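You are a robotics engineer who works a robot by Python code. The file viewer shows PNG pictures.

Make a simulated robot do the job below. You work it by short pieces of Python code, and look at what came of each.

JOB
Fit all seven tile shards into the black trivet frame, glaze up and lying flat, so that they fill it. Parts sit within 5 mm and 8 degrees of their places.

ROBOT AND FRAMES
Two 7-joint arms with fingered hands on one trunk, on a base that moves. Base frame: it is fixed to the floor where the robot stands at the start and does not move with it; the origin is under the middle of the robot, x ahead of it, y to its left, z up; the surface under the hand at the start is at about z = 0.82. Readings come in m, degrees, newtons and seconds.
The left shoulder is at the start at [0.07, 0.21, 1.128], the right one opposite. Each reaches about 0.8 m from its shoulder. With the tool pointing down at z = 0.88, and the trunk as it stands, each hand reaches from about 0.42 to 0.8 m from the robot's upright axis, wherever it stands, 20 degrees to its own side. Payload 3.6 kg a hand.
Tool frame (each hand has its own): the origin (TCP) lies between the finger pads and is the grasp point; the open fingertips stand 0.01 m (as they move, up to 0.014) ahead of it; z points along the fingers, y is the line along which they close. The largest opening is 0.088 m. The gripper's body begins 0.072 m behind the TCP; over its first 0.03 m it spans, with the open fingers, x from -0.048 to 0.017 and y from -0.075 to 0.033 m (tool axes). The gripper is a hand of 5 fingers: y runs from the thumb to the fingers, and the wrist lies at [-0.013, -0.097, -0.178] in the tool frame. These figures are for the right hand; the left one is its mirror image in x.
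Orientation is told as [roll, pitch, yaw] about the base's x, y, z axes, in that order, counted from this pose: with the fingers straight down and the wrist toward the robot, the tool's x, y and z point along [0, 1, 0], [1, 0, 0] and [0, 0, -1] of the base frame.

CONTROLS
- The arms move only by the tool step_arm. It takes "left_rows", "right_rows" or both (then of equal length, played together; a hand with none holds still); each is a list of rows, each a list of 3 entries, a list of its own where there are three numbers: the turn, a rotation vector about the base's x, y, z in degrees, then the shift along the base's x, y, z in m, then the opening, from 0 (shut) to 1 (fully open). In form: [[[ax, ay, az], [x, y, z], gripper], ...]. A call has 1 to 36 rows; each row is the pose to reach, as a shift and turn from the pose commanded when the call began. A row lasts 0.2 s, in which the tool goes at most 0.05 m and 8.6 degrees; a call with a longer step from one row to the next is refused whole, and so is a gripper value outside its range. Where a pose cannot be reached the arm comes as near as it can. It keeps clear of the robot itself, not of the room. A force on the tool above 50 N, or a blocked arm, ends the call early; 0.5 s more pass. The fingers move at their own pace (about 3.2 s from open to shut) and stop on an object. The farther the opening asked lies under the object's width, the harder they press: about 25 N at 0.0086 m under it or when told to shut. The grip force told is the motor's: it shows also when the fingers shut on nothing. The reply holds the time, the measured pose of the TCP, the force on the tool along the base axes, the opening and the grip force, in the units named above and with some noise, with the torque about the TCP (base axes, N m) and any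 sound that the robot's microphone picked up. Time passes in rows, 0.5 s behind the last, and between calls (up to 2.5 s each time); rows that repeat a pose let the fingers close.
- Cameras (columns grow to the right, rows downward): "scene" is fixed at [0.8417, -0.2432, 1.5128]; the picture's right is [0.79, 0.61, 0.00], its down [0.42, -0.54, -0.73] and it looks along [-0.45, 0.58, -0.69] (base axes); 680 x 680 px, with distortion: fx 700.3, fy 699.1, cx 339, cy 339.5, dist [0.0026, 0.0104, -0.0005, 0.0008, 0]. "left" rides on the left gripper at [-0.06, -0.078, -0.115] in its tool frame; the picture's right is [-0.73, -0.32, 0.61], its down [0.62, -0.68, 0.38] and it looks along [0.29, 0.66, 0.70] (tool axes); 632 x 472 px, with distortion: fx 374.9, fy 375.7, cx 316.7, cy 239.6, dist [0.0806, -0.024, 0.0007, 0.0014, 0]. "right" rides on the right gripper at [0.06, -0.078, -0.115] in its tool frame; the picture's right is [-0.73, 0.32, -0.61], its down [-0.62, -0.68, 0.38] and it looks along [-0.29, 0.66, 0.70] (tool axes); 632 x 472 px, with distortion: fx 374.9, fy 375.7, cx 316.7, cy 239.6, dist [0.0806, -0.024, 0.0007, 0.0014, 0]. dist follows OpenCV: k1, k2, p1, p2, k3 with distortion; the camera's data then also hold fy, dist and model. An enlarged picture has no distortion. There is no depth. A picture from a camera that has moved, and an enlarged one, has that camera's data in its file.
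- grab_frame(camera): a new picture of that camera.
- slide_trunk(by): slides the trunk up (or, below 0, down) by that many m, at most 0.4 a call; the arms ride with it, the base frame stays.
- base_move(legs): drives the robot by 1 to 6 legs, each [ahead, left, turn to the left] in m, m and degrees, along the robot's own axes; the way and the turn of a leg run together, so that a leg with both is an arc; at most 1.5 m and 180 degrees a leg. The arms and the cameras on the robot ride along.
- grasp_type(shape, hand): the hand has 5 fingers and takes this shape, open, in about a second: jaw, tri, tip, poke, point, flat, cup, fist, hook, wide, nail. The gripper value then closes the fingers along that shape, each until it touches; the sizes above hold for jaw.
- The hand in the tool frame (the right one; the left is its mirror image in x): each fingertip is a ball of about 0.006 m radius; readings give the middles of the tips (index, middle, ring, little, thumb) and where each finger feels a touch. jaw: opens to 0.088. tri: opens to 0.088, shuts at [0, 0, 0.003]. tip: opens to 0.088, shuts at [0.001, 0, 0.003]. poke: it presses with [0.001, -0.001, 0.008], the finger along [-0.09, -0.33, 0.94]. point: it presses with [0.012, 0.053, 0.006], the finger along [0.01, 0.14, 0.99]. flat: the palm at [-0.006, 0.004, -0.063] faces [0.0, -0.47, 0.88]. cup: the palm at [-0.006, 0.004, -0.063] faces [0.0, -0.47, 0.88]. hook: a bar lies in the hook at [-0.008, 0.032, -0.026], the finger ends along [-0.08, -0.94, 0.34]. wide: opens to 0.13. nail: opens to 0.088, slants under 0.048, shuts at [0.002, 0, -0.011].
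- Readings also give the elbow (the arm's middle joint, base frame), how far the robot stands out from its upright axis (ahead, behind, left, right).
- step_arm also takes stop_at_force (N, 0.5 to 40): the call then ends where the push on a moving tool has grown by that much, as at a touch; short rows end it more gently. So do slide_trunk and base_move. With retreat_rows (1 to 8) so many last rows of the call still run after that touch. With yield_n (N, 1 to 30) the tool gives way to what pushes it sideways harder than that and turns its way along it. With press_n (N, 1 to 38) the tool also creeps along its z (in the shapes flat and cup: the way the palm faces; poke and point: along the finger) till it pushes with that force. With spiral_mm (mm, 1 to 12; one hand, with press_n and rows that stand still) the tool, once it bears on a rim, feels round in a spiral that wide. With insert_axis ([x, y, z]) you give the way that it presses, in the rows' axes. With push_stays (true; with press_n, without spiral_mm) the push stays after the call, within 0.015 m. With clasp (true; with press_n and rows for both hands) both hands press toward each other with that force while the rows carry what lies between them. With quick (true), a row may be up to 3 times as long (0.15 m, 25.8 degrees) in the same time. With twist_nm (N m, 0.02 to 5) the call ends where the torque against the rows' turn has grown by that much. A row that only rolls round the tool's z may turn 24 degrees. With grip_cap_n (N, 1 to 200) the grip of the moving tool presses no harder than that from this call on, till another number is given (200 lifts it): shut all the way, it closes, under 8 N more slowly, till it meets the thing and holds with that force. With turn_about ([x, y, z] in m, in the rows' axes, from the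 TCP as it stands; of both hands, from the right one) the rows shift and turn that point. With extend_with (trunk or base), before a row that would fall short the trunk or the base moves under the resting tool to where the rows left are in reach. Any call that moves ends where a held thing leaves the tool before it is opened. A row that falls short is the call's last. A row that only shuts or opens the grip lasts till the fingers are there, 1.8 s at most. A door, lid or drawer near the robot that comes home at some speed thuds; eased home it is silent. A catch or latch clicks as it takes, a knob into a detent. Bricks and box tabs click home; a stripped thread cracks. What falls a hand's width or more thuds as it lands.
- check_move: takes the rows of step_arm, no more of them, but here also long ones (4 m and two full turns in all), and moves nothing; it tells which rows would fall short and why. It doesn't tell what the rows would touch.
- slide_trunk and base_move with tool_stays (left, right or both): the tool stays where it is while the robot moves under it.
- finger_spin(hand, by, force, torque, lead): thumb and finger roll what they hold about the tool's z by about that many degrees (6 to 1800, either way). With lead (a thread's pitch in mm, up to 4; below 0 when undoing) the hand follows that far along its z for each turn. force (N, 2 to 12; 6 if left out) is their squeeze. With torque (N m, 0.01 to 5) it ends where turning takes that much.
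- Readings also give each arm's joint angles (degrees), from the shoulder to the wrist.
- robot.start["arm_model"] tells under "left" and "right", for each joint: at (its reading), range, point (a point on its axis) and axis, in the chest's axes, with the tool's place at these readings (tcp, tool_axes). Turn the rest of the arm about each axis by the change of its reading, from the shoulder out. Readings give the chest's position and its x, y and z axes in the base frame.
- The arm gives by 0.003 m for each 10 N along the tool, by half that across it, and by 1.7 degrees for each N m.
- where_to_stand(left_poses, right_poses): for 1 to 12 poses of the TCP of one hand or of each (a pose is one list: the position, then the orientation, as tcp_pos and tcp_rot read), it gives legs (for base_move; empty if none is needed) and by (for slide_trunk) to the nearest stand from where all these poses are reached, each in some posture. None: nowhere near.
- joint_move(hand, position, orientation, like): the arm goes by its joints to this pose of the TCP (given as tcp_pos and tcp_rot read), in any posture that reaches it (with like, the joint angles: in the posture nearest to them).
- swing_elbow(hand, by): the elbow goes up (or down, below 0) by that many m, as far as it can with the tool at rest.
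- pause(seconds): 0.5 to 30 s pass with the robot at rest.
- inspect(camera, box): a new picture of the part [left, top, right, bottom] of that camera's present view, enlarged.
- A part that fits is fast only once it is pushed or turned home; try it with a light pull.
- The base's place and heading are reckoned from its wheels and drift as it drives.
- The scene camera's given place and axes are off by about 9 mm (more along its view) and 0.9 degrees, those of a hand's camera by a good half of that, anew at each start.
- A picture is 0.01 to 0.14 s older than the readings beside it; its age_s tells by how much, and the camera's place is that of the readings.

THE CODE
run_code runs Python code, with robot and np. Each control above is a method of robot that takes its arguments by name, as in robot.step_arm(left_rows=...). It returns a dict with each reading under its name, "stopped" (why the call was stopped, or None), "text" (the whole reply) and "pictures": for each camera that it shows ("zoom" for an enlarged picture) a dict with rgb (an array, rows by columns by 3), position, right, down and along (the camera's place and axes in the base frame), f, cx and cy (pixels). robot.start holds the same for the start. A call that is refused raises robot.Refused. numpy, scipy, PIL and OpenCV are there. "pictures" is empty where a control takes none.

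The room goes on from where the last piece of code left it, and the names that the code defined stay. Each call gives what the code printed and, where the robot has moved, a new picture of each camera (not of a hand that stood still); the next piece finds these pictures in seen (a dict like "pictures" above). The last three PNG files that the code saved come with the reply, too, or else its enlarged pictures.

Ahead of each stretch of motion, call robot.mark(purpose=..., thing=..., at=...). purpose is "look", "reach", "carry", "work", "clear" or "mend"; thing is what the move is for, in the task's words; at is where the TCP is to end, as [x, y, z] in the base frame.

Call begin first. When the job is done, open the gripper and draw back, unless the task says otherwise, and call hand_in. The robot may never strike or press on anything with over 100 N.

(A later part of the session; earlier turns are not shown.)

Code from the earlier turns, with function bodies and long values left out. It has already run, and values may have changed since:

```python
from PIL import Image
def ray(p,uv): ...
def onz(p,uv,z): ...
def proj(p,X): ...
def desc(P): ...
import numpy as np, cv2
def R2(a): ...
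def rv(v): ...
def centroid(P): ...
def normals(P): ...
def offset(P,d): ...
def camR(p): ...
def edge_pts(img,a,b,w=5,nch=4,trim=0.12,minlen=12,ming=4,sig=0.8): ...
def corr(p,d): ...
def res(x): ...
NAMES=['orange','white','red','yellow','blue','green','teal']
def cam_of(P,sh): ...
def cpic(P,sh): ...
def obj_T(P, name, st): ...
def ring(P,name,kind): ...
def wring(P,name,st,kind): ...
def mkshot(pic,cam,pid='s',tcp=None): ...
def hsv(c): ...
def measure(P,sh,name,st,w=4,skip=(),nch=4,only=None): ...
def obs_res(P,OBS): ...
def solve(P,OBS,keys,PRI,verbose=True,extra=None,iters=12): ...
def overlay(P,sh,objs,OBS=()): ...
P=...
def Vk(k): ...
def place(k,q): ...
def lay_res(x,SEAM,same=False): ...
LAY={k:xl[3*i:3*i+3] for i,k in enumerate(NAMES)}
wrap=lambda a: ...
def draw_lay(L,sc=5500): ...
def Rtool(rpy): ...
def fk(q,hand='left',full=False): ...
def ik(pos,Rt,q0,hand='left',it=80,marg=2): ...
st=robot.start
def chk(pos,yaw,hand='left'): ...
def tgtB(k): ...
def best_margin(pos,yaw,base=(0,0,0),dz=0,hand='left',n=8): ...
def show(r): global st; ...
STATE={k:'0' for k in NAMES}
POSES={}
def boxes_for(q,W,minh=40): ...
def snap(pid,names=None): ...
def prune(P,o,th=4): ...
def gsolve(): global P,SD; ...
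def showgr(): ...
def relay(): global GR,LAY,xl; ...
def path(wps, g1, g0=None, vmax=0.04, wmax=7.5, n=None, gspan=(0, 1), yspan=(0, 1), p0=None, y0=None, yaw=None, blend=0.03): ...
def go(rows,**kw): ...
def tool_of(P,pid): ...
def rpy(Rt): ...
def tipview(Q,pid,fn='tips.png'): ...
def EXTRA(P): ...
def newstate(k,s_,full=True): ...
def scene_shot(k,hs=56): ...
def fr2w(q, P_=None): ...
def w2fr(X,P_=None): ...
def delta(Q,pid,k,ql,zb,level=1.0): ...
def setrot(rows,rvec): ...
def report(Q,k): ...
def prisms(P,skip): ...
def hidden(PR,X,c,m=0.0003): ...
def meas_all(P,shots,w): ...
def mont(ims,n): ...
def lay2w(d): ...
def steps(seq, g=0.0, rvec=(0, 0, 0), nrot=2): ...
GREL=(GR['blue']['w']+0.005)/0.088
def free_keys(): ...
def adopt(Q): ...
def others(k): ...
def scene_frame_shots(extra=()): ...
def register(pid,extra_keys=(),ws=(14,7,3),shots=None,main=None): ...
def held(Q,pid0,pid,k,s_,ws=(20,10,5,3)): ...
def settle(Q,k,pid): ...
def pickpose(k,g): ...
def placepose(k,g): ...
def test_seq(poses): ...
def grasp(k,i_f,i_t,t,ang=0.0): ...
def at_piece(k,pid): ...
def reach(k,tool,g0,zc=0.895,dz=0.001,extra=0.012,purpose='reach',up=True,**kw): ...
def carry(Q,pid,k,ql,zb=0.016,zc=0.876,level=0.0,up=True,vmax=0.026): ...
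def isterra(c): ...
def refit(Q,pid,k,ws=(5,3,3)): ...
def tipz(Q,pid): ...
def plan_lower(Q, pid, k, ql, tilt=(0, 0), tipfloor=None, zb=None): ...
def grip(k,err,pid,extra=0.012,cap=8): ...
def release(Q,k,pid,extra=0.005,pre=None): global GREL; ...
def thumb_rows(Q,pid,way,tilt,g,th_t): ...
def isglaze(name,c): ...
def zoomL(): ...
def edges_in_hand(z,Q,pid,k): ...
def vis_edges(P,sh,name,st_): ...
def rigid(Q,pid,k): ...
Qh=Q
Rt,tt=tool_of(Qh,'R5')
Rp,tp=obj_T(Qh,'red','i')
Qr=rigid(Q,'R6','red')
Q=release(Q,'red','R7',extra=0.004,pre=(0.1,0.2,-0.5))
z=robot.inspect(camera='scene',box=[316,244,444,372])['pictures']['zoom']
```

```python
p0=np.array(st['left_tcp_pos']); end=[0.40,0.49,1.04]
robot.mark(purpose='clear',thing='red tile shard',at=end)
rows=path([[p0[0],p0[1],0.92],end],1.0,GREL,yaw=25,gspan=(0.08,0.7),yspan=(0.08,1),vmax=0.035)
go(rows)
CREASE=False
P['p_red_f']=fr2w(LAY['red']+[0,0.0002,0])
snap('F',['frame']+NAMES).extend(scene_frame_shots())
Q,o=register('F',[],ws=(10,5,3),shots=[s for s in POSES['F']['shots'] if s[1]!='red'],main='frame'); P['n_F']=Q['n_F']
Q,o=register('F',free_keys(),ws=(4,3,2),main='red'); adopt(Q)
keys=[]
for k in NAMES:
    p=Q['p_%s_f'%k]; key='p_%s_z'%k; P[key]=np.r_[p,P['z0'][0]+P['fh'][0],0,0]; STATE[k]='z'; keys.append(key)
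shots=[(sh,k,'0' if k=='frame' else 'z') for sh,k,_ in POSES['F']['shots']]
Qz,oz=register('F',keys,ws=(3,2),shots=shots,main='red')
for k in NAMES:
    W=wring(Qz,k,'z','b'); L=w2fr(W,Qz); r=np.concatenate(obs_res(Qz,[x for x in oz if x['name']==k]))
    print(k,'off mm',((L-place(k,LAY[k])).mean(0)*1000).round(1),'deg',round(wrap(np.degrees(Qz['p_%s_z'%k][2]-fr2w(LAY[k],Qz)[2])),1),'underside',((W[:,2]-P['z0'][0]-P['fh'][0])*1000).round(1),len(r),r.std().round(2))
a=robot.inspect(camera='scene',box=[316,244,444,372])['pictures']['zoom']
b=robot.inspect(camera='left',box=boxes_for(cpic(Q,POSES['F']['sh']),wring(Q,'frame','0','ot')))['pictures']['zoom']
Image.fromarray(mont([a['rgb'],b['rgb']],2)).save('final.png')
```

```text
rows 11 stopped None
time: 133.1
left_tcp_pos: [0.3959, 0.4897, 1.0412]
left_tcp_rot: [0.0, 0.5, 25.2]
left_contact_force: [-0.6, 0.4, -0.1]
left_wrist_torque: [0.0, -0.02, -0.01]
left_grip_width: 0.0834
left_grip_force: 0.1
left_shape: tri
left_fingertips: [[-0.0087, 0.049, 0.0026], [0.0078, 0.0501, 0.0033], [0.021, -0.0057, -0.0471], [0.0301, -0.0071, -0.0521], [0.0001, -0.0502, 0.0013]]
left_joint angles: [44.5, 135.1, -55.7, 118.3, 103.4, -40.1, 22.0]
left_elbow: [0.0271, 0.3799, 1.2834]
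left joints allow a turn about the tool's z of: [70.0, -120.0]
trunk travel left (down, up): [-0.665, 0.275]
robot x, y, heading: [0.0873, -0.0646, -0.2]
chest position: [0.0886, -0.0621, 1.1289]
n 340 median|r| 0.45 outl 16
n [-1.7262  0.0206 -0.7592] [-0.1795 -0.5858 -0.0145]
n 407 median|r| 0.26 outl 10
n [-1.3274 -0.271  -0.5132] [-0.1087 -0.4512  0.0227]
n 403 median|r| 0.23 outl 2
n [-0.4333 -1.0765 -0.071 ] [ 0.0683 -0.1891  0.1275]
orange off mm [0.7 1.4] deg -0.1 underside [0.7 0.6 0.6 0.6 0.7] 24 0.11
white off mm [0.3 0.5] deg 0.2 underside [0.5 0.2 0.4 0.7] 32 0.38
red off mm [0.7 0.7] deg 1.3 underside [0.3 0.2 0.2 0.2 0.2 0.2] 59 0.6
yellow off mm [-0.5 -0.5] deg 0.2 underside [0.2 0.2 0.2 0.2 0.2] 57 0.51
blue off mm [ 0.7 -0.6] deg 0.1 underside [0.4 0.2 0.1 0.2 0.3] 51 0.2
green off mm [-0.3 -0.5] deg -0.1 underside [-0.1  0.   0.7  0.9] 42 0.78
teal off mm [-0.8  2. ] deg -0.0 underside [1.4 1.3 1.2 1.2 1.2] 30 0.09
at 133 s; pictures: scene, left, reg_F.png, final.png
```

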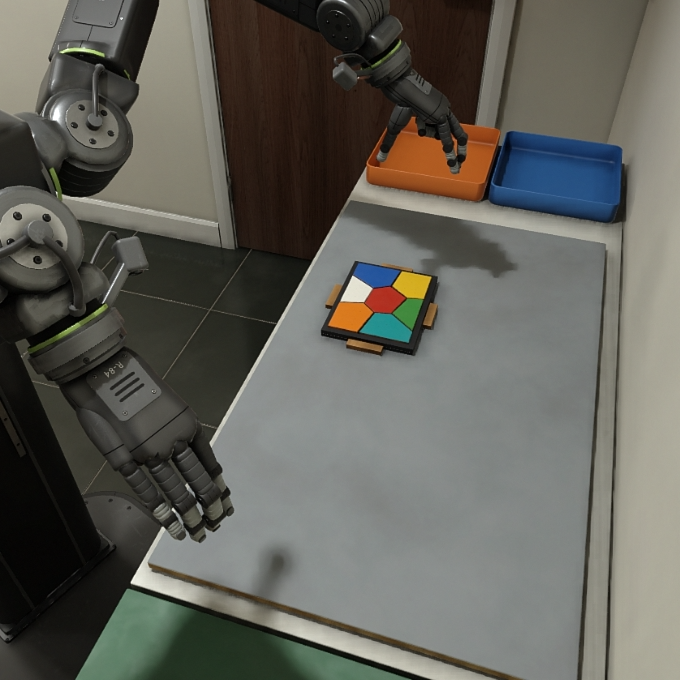

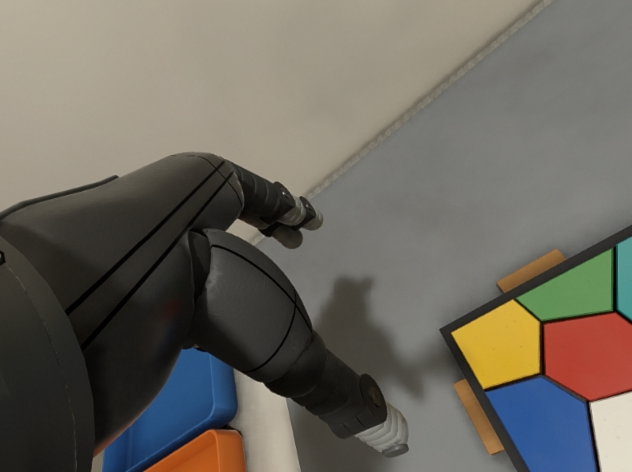

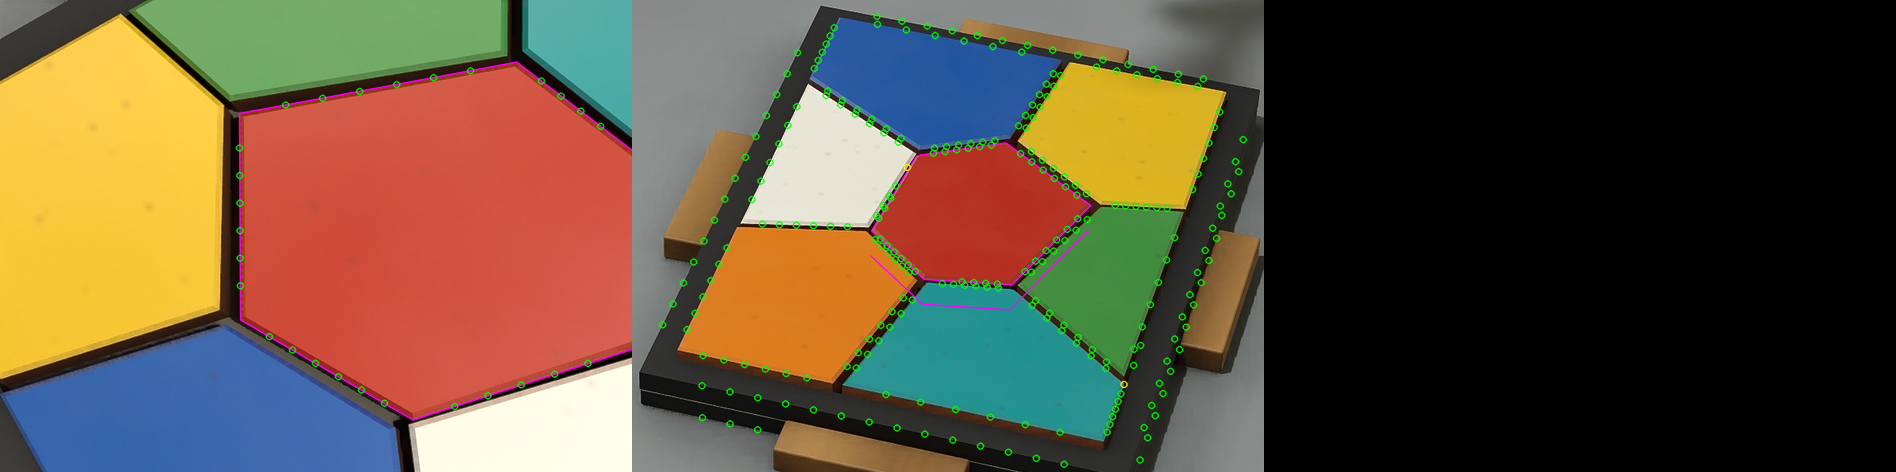

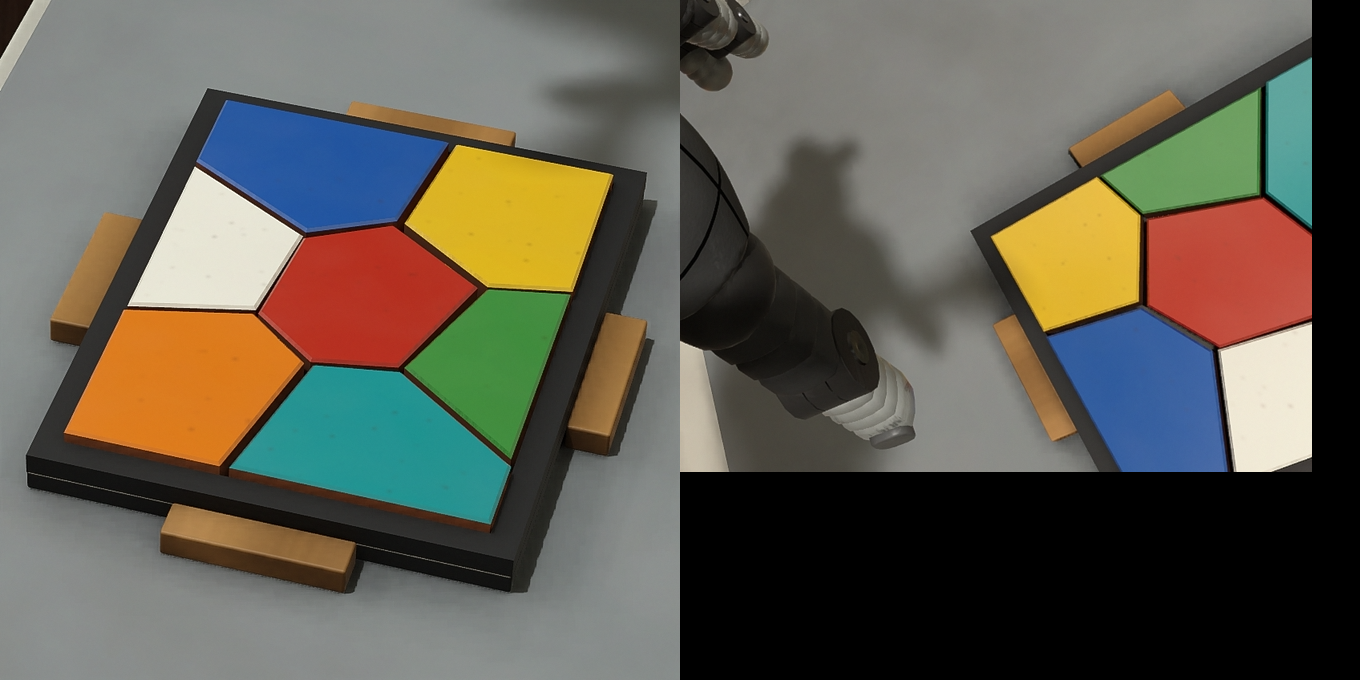

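```python
for k in NAMES: P['p_%s_z'%k]=np.r_[Q['p_%s_f'%k],P['z0'][0]+P['fh'][0],0,0]
shots=[(sh,k,'0' if k=='frame' else 'z') for sh,k,_ in POSES['R7']['shots'] if sh['cam']=='left']+[(sh,k,'0' if k=='frame' else 'z') for sh,k,_ in POSES['F']['shots'] if sh['cam']=='scene']
Q1,_=register('R7',[],ws=(10,5,3),shots=shots,main='teal'); P['n_R7']=Q1['n_R7']
Qz,oz=register('R7',['p_teal_z','p_orange_z','p_green_z','p_red_z'],ws=(3,2),shots=shots,main='teal')
for k in ('teal','orange','green','red'):
    W=wring(Qz,k,'z','b'); L=w2fr(W,Qz)
    print(k,'off mm',((L-place(k,LAY[k])).mean(0)*1000).round(1),'underside',((W[:,2]-P['z0'][0]-P['fh'][0])*1000).round(1))
```

```text
n 420 median|r| 0.30 outl 15
n [0.0865 0.0083 0.1932] [ 0.0274 -0.2302 -0.1159]
n 415 median|r| 0.27 outl 15
n [ 0.1345 -0.0296  0.157 ] [ 0.1244 -0.208  -0.0571]
teal off mm [-0.6  0.8] underside [0.3 0.1 0.1 0.  0.1]
orange off mm [0.8 1.1] underside [0.4 0.4 0.3 0.3 0.4]
green off mm [-0.2 -0.5] underside [-0.   0.   0.1  0.1]
red off mm [0.7 0.5] underside [0.1 0.2 0.1 0.1 0.1 0.1]
at 133 s; pictures: reg_R7.png
```

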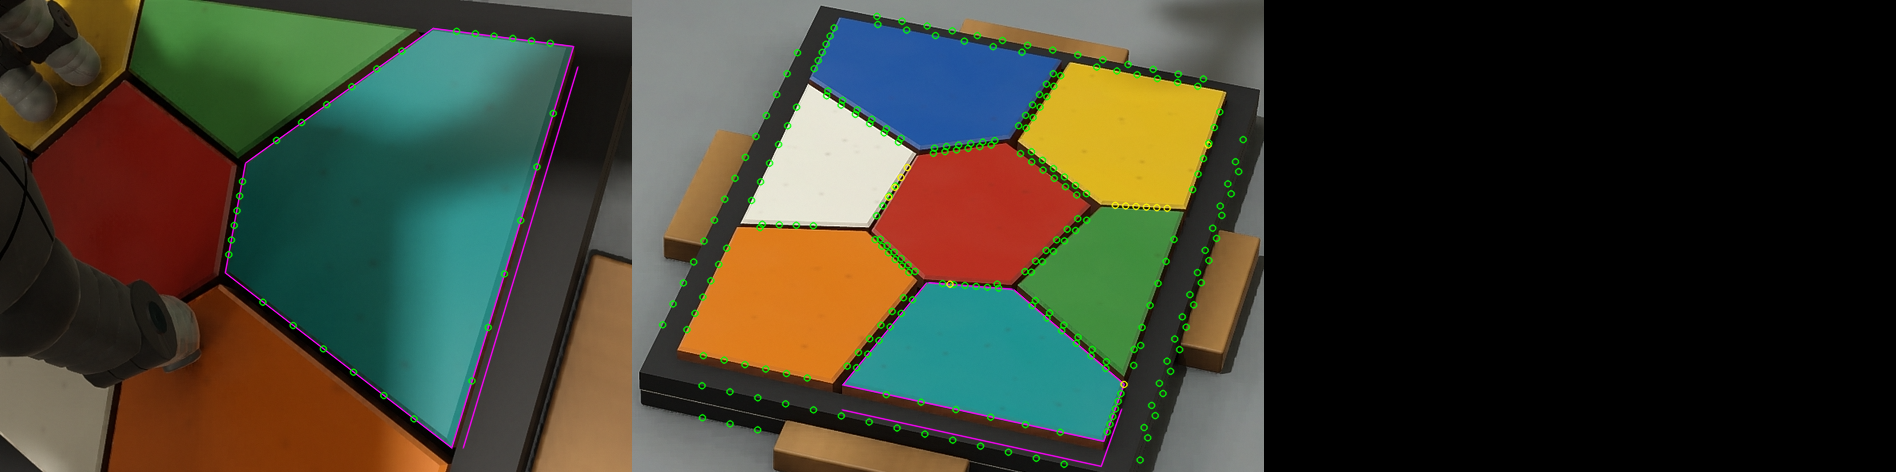

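Request:
hand_in()

```text
Handed in.
```

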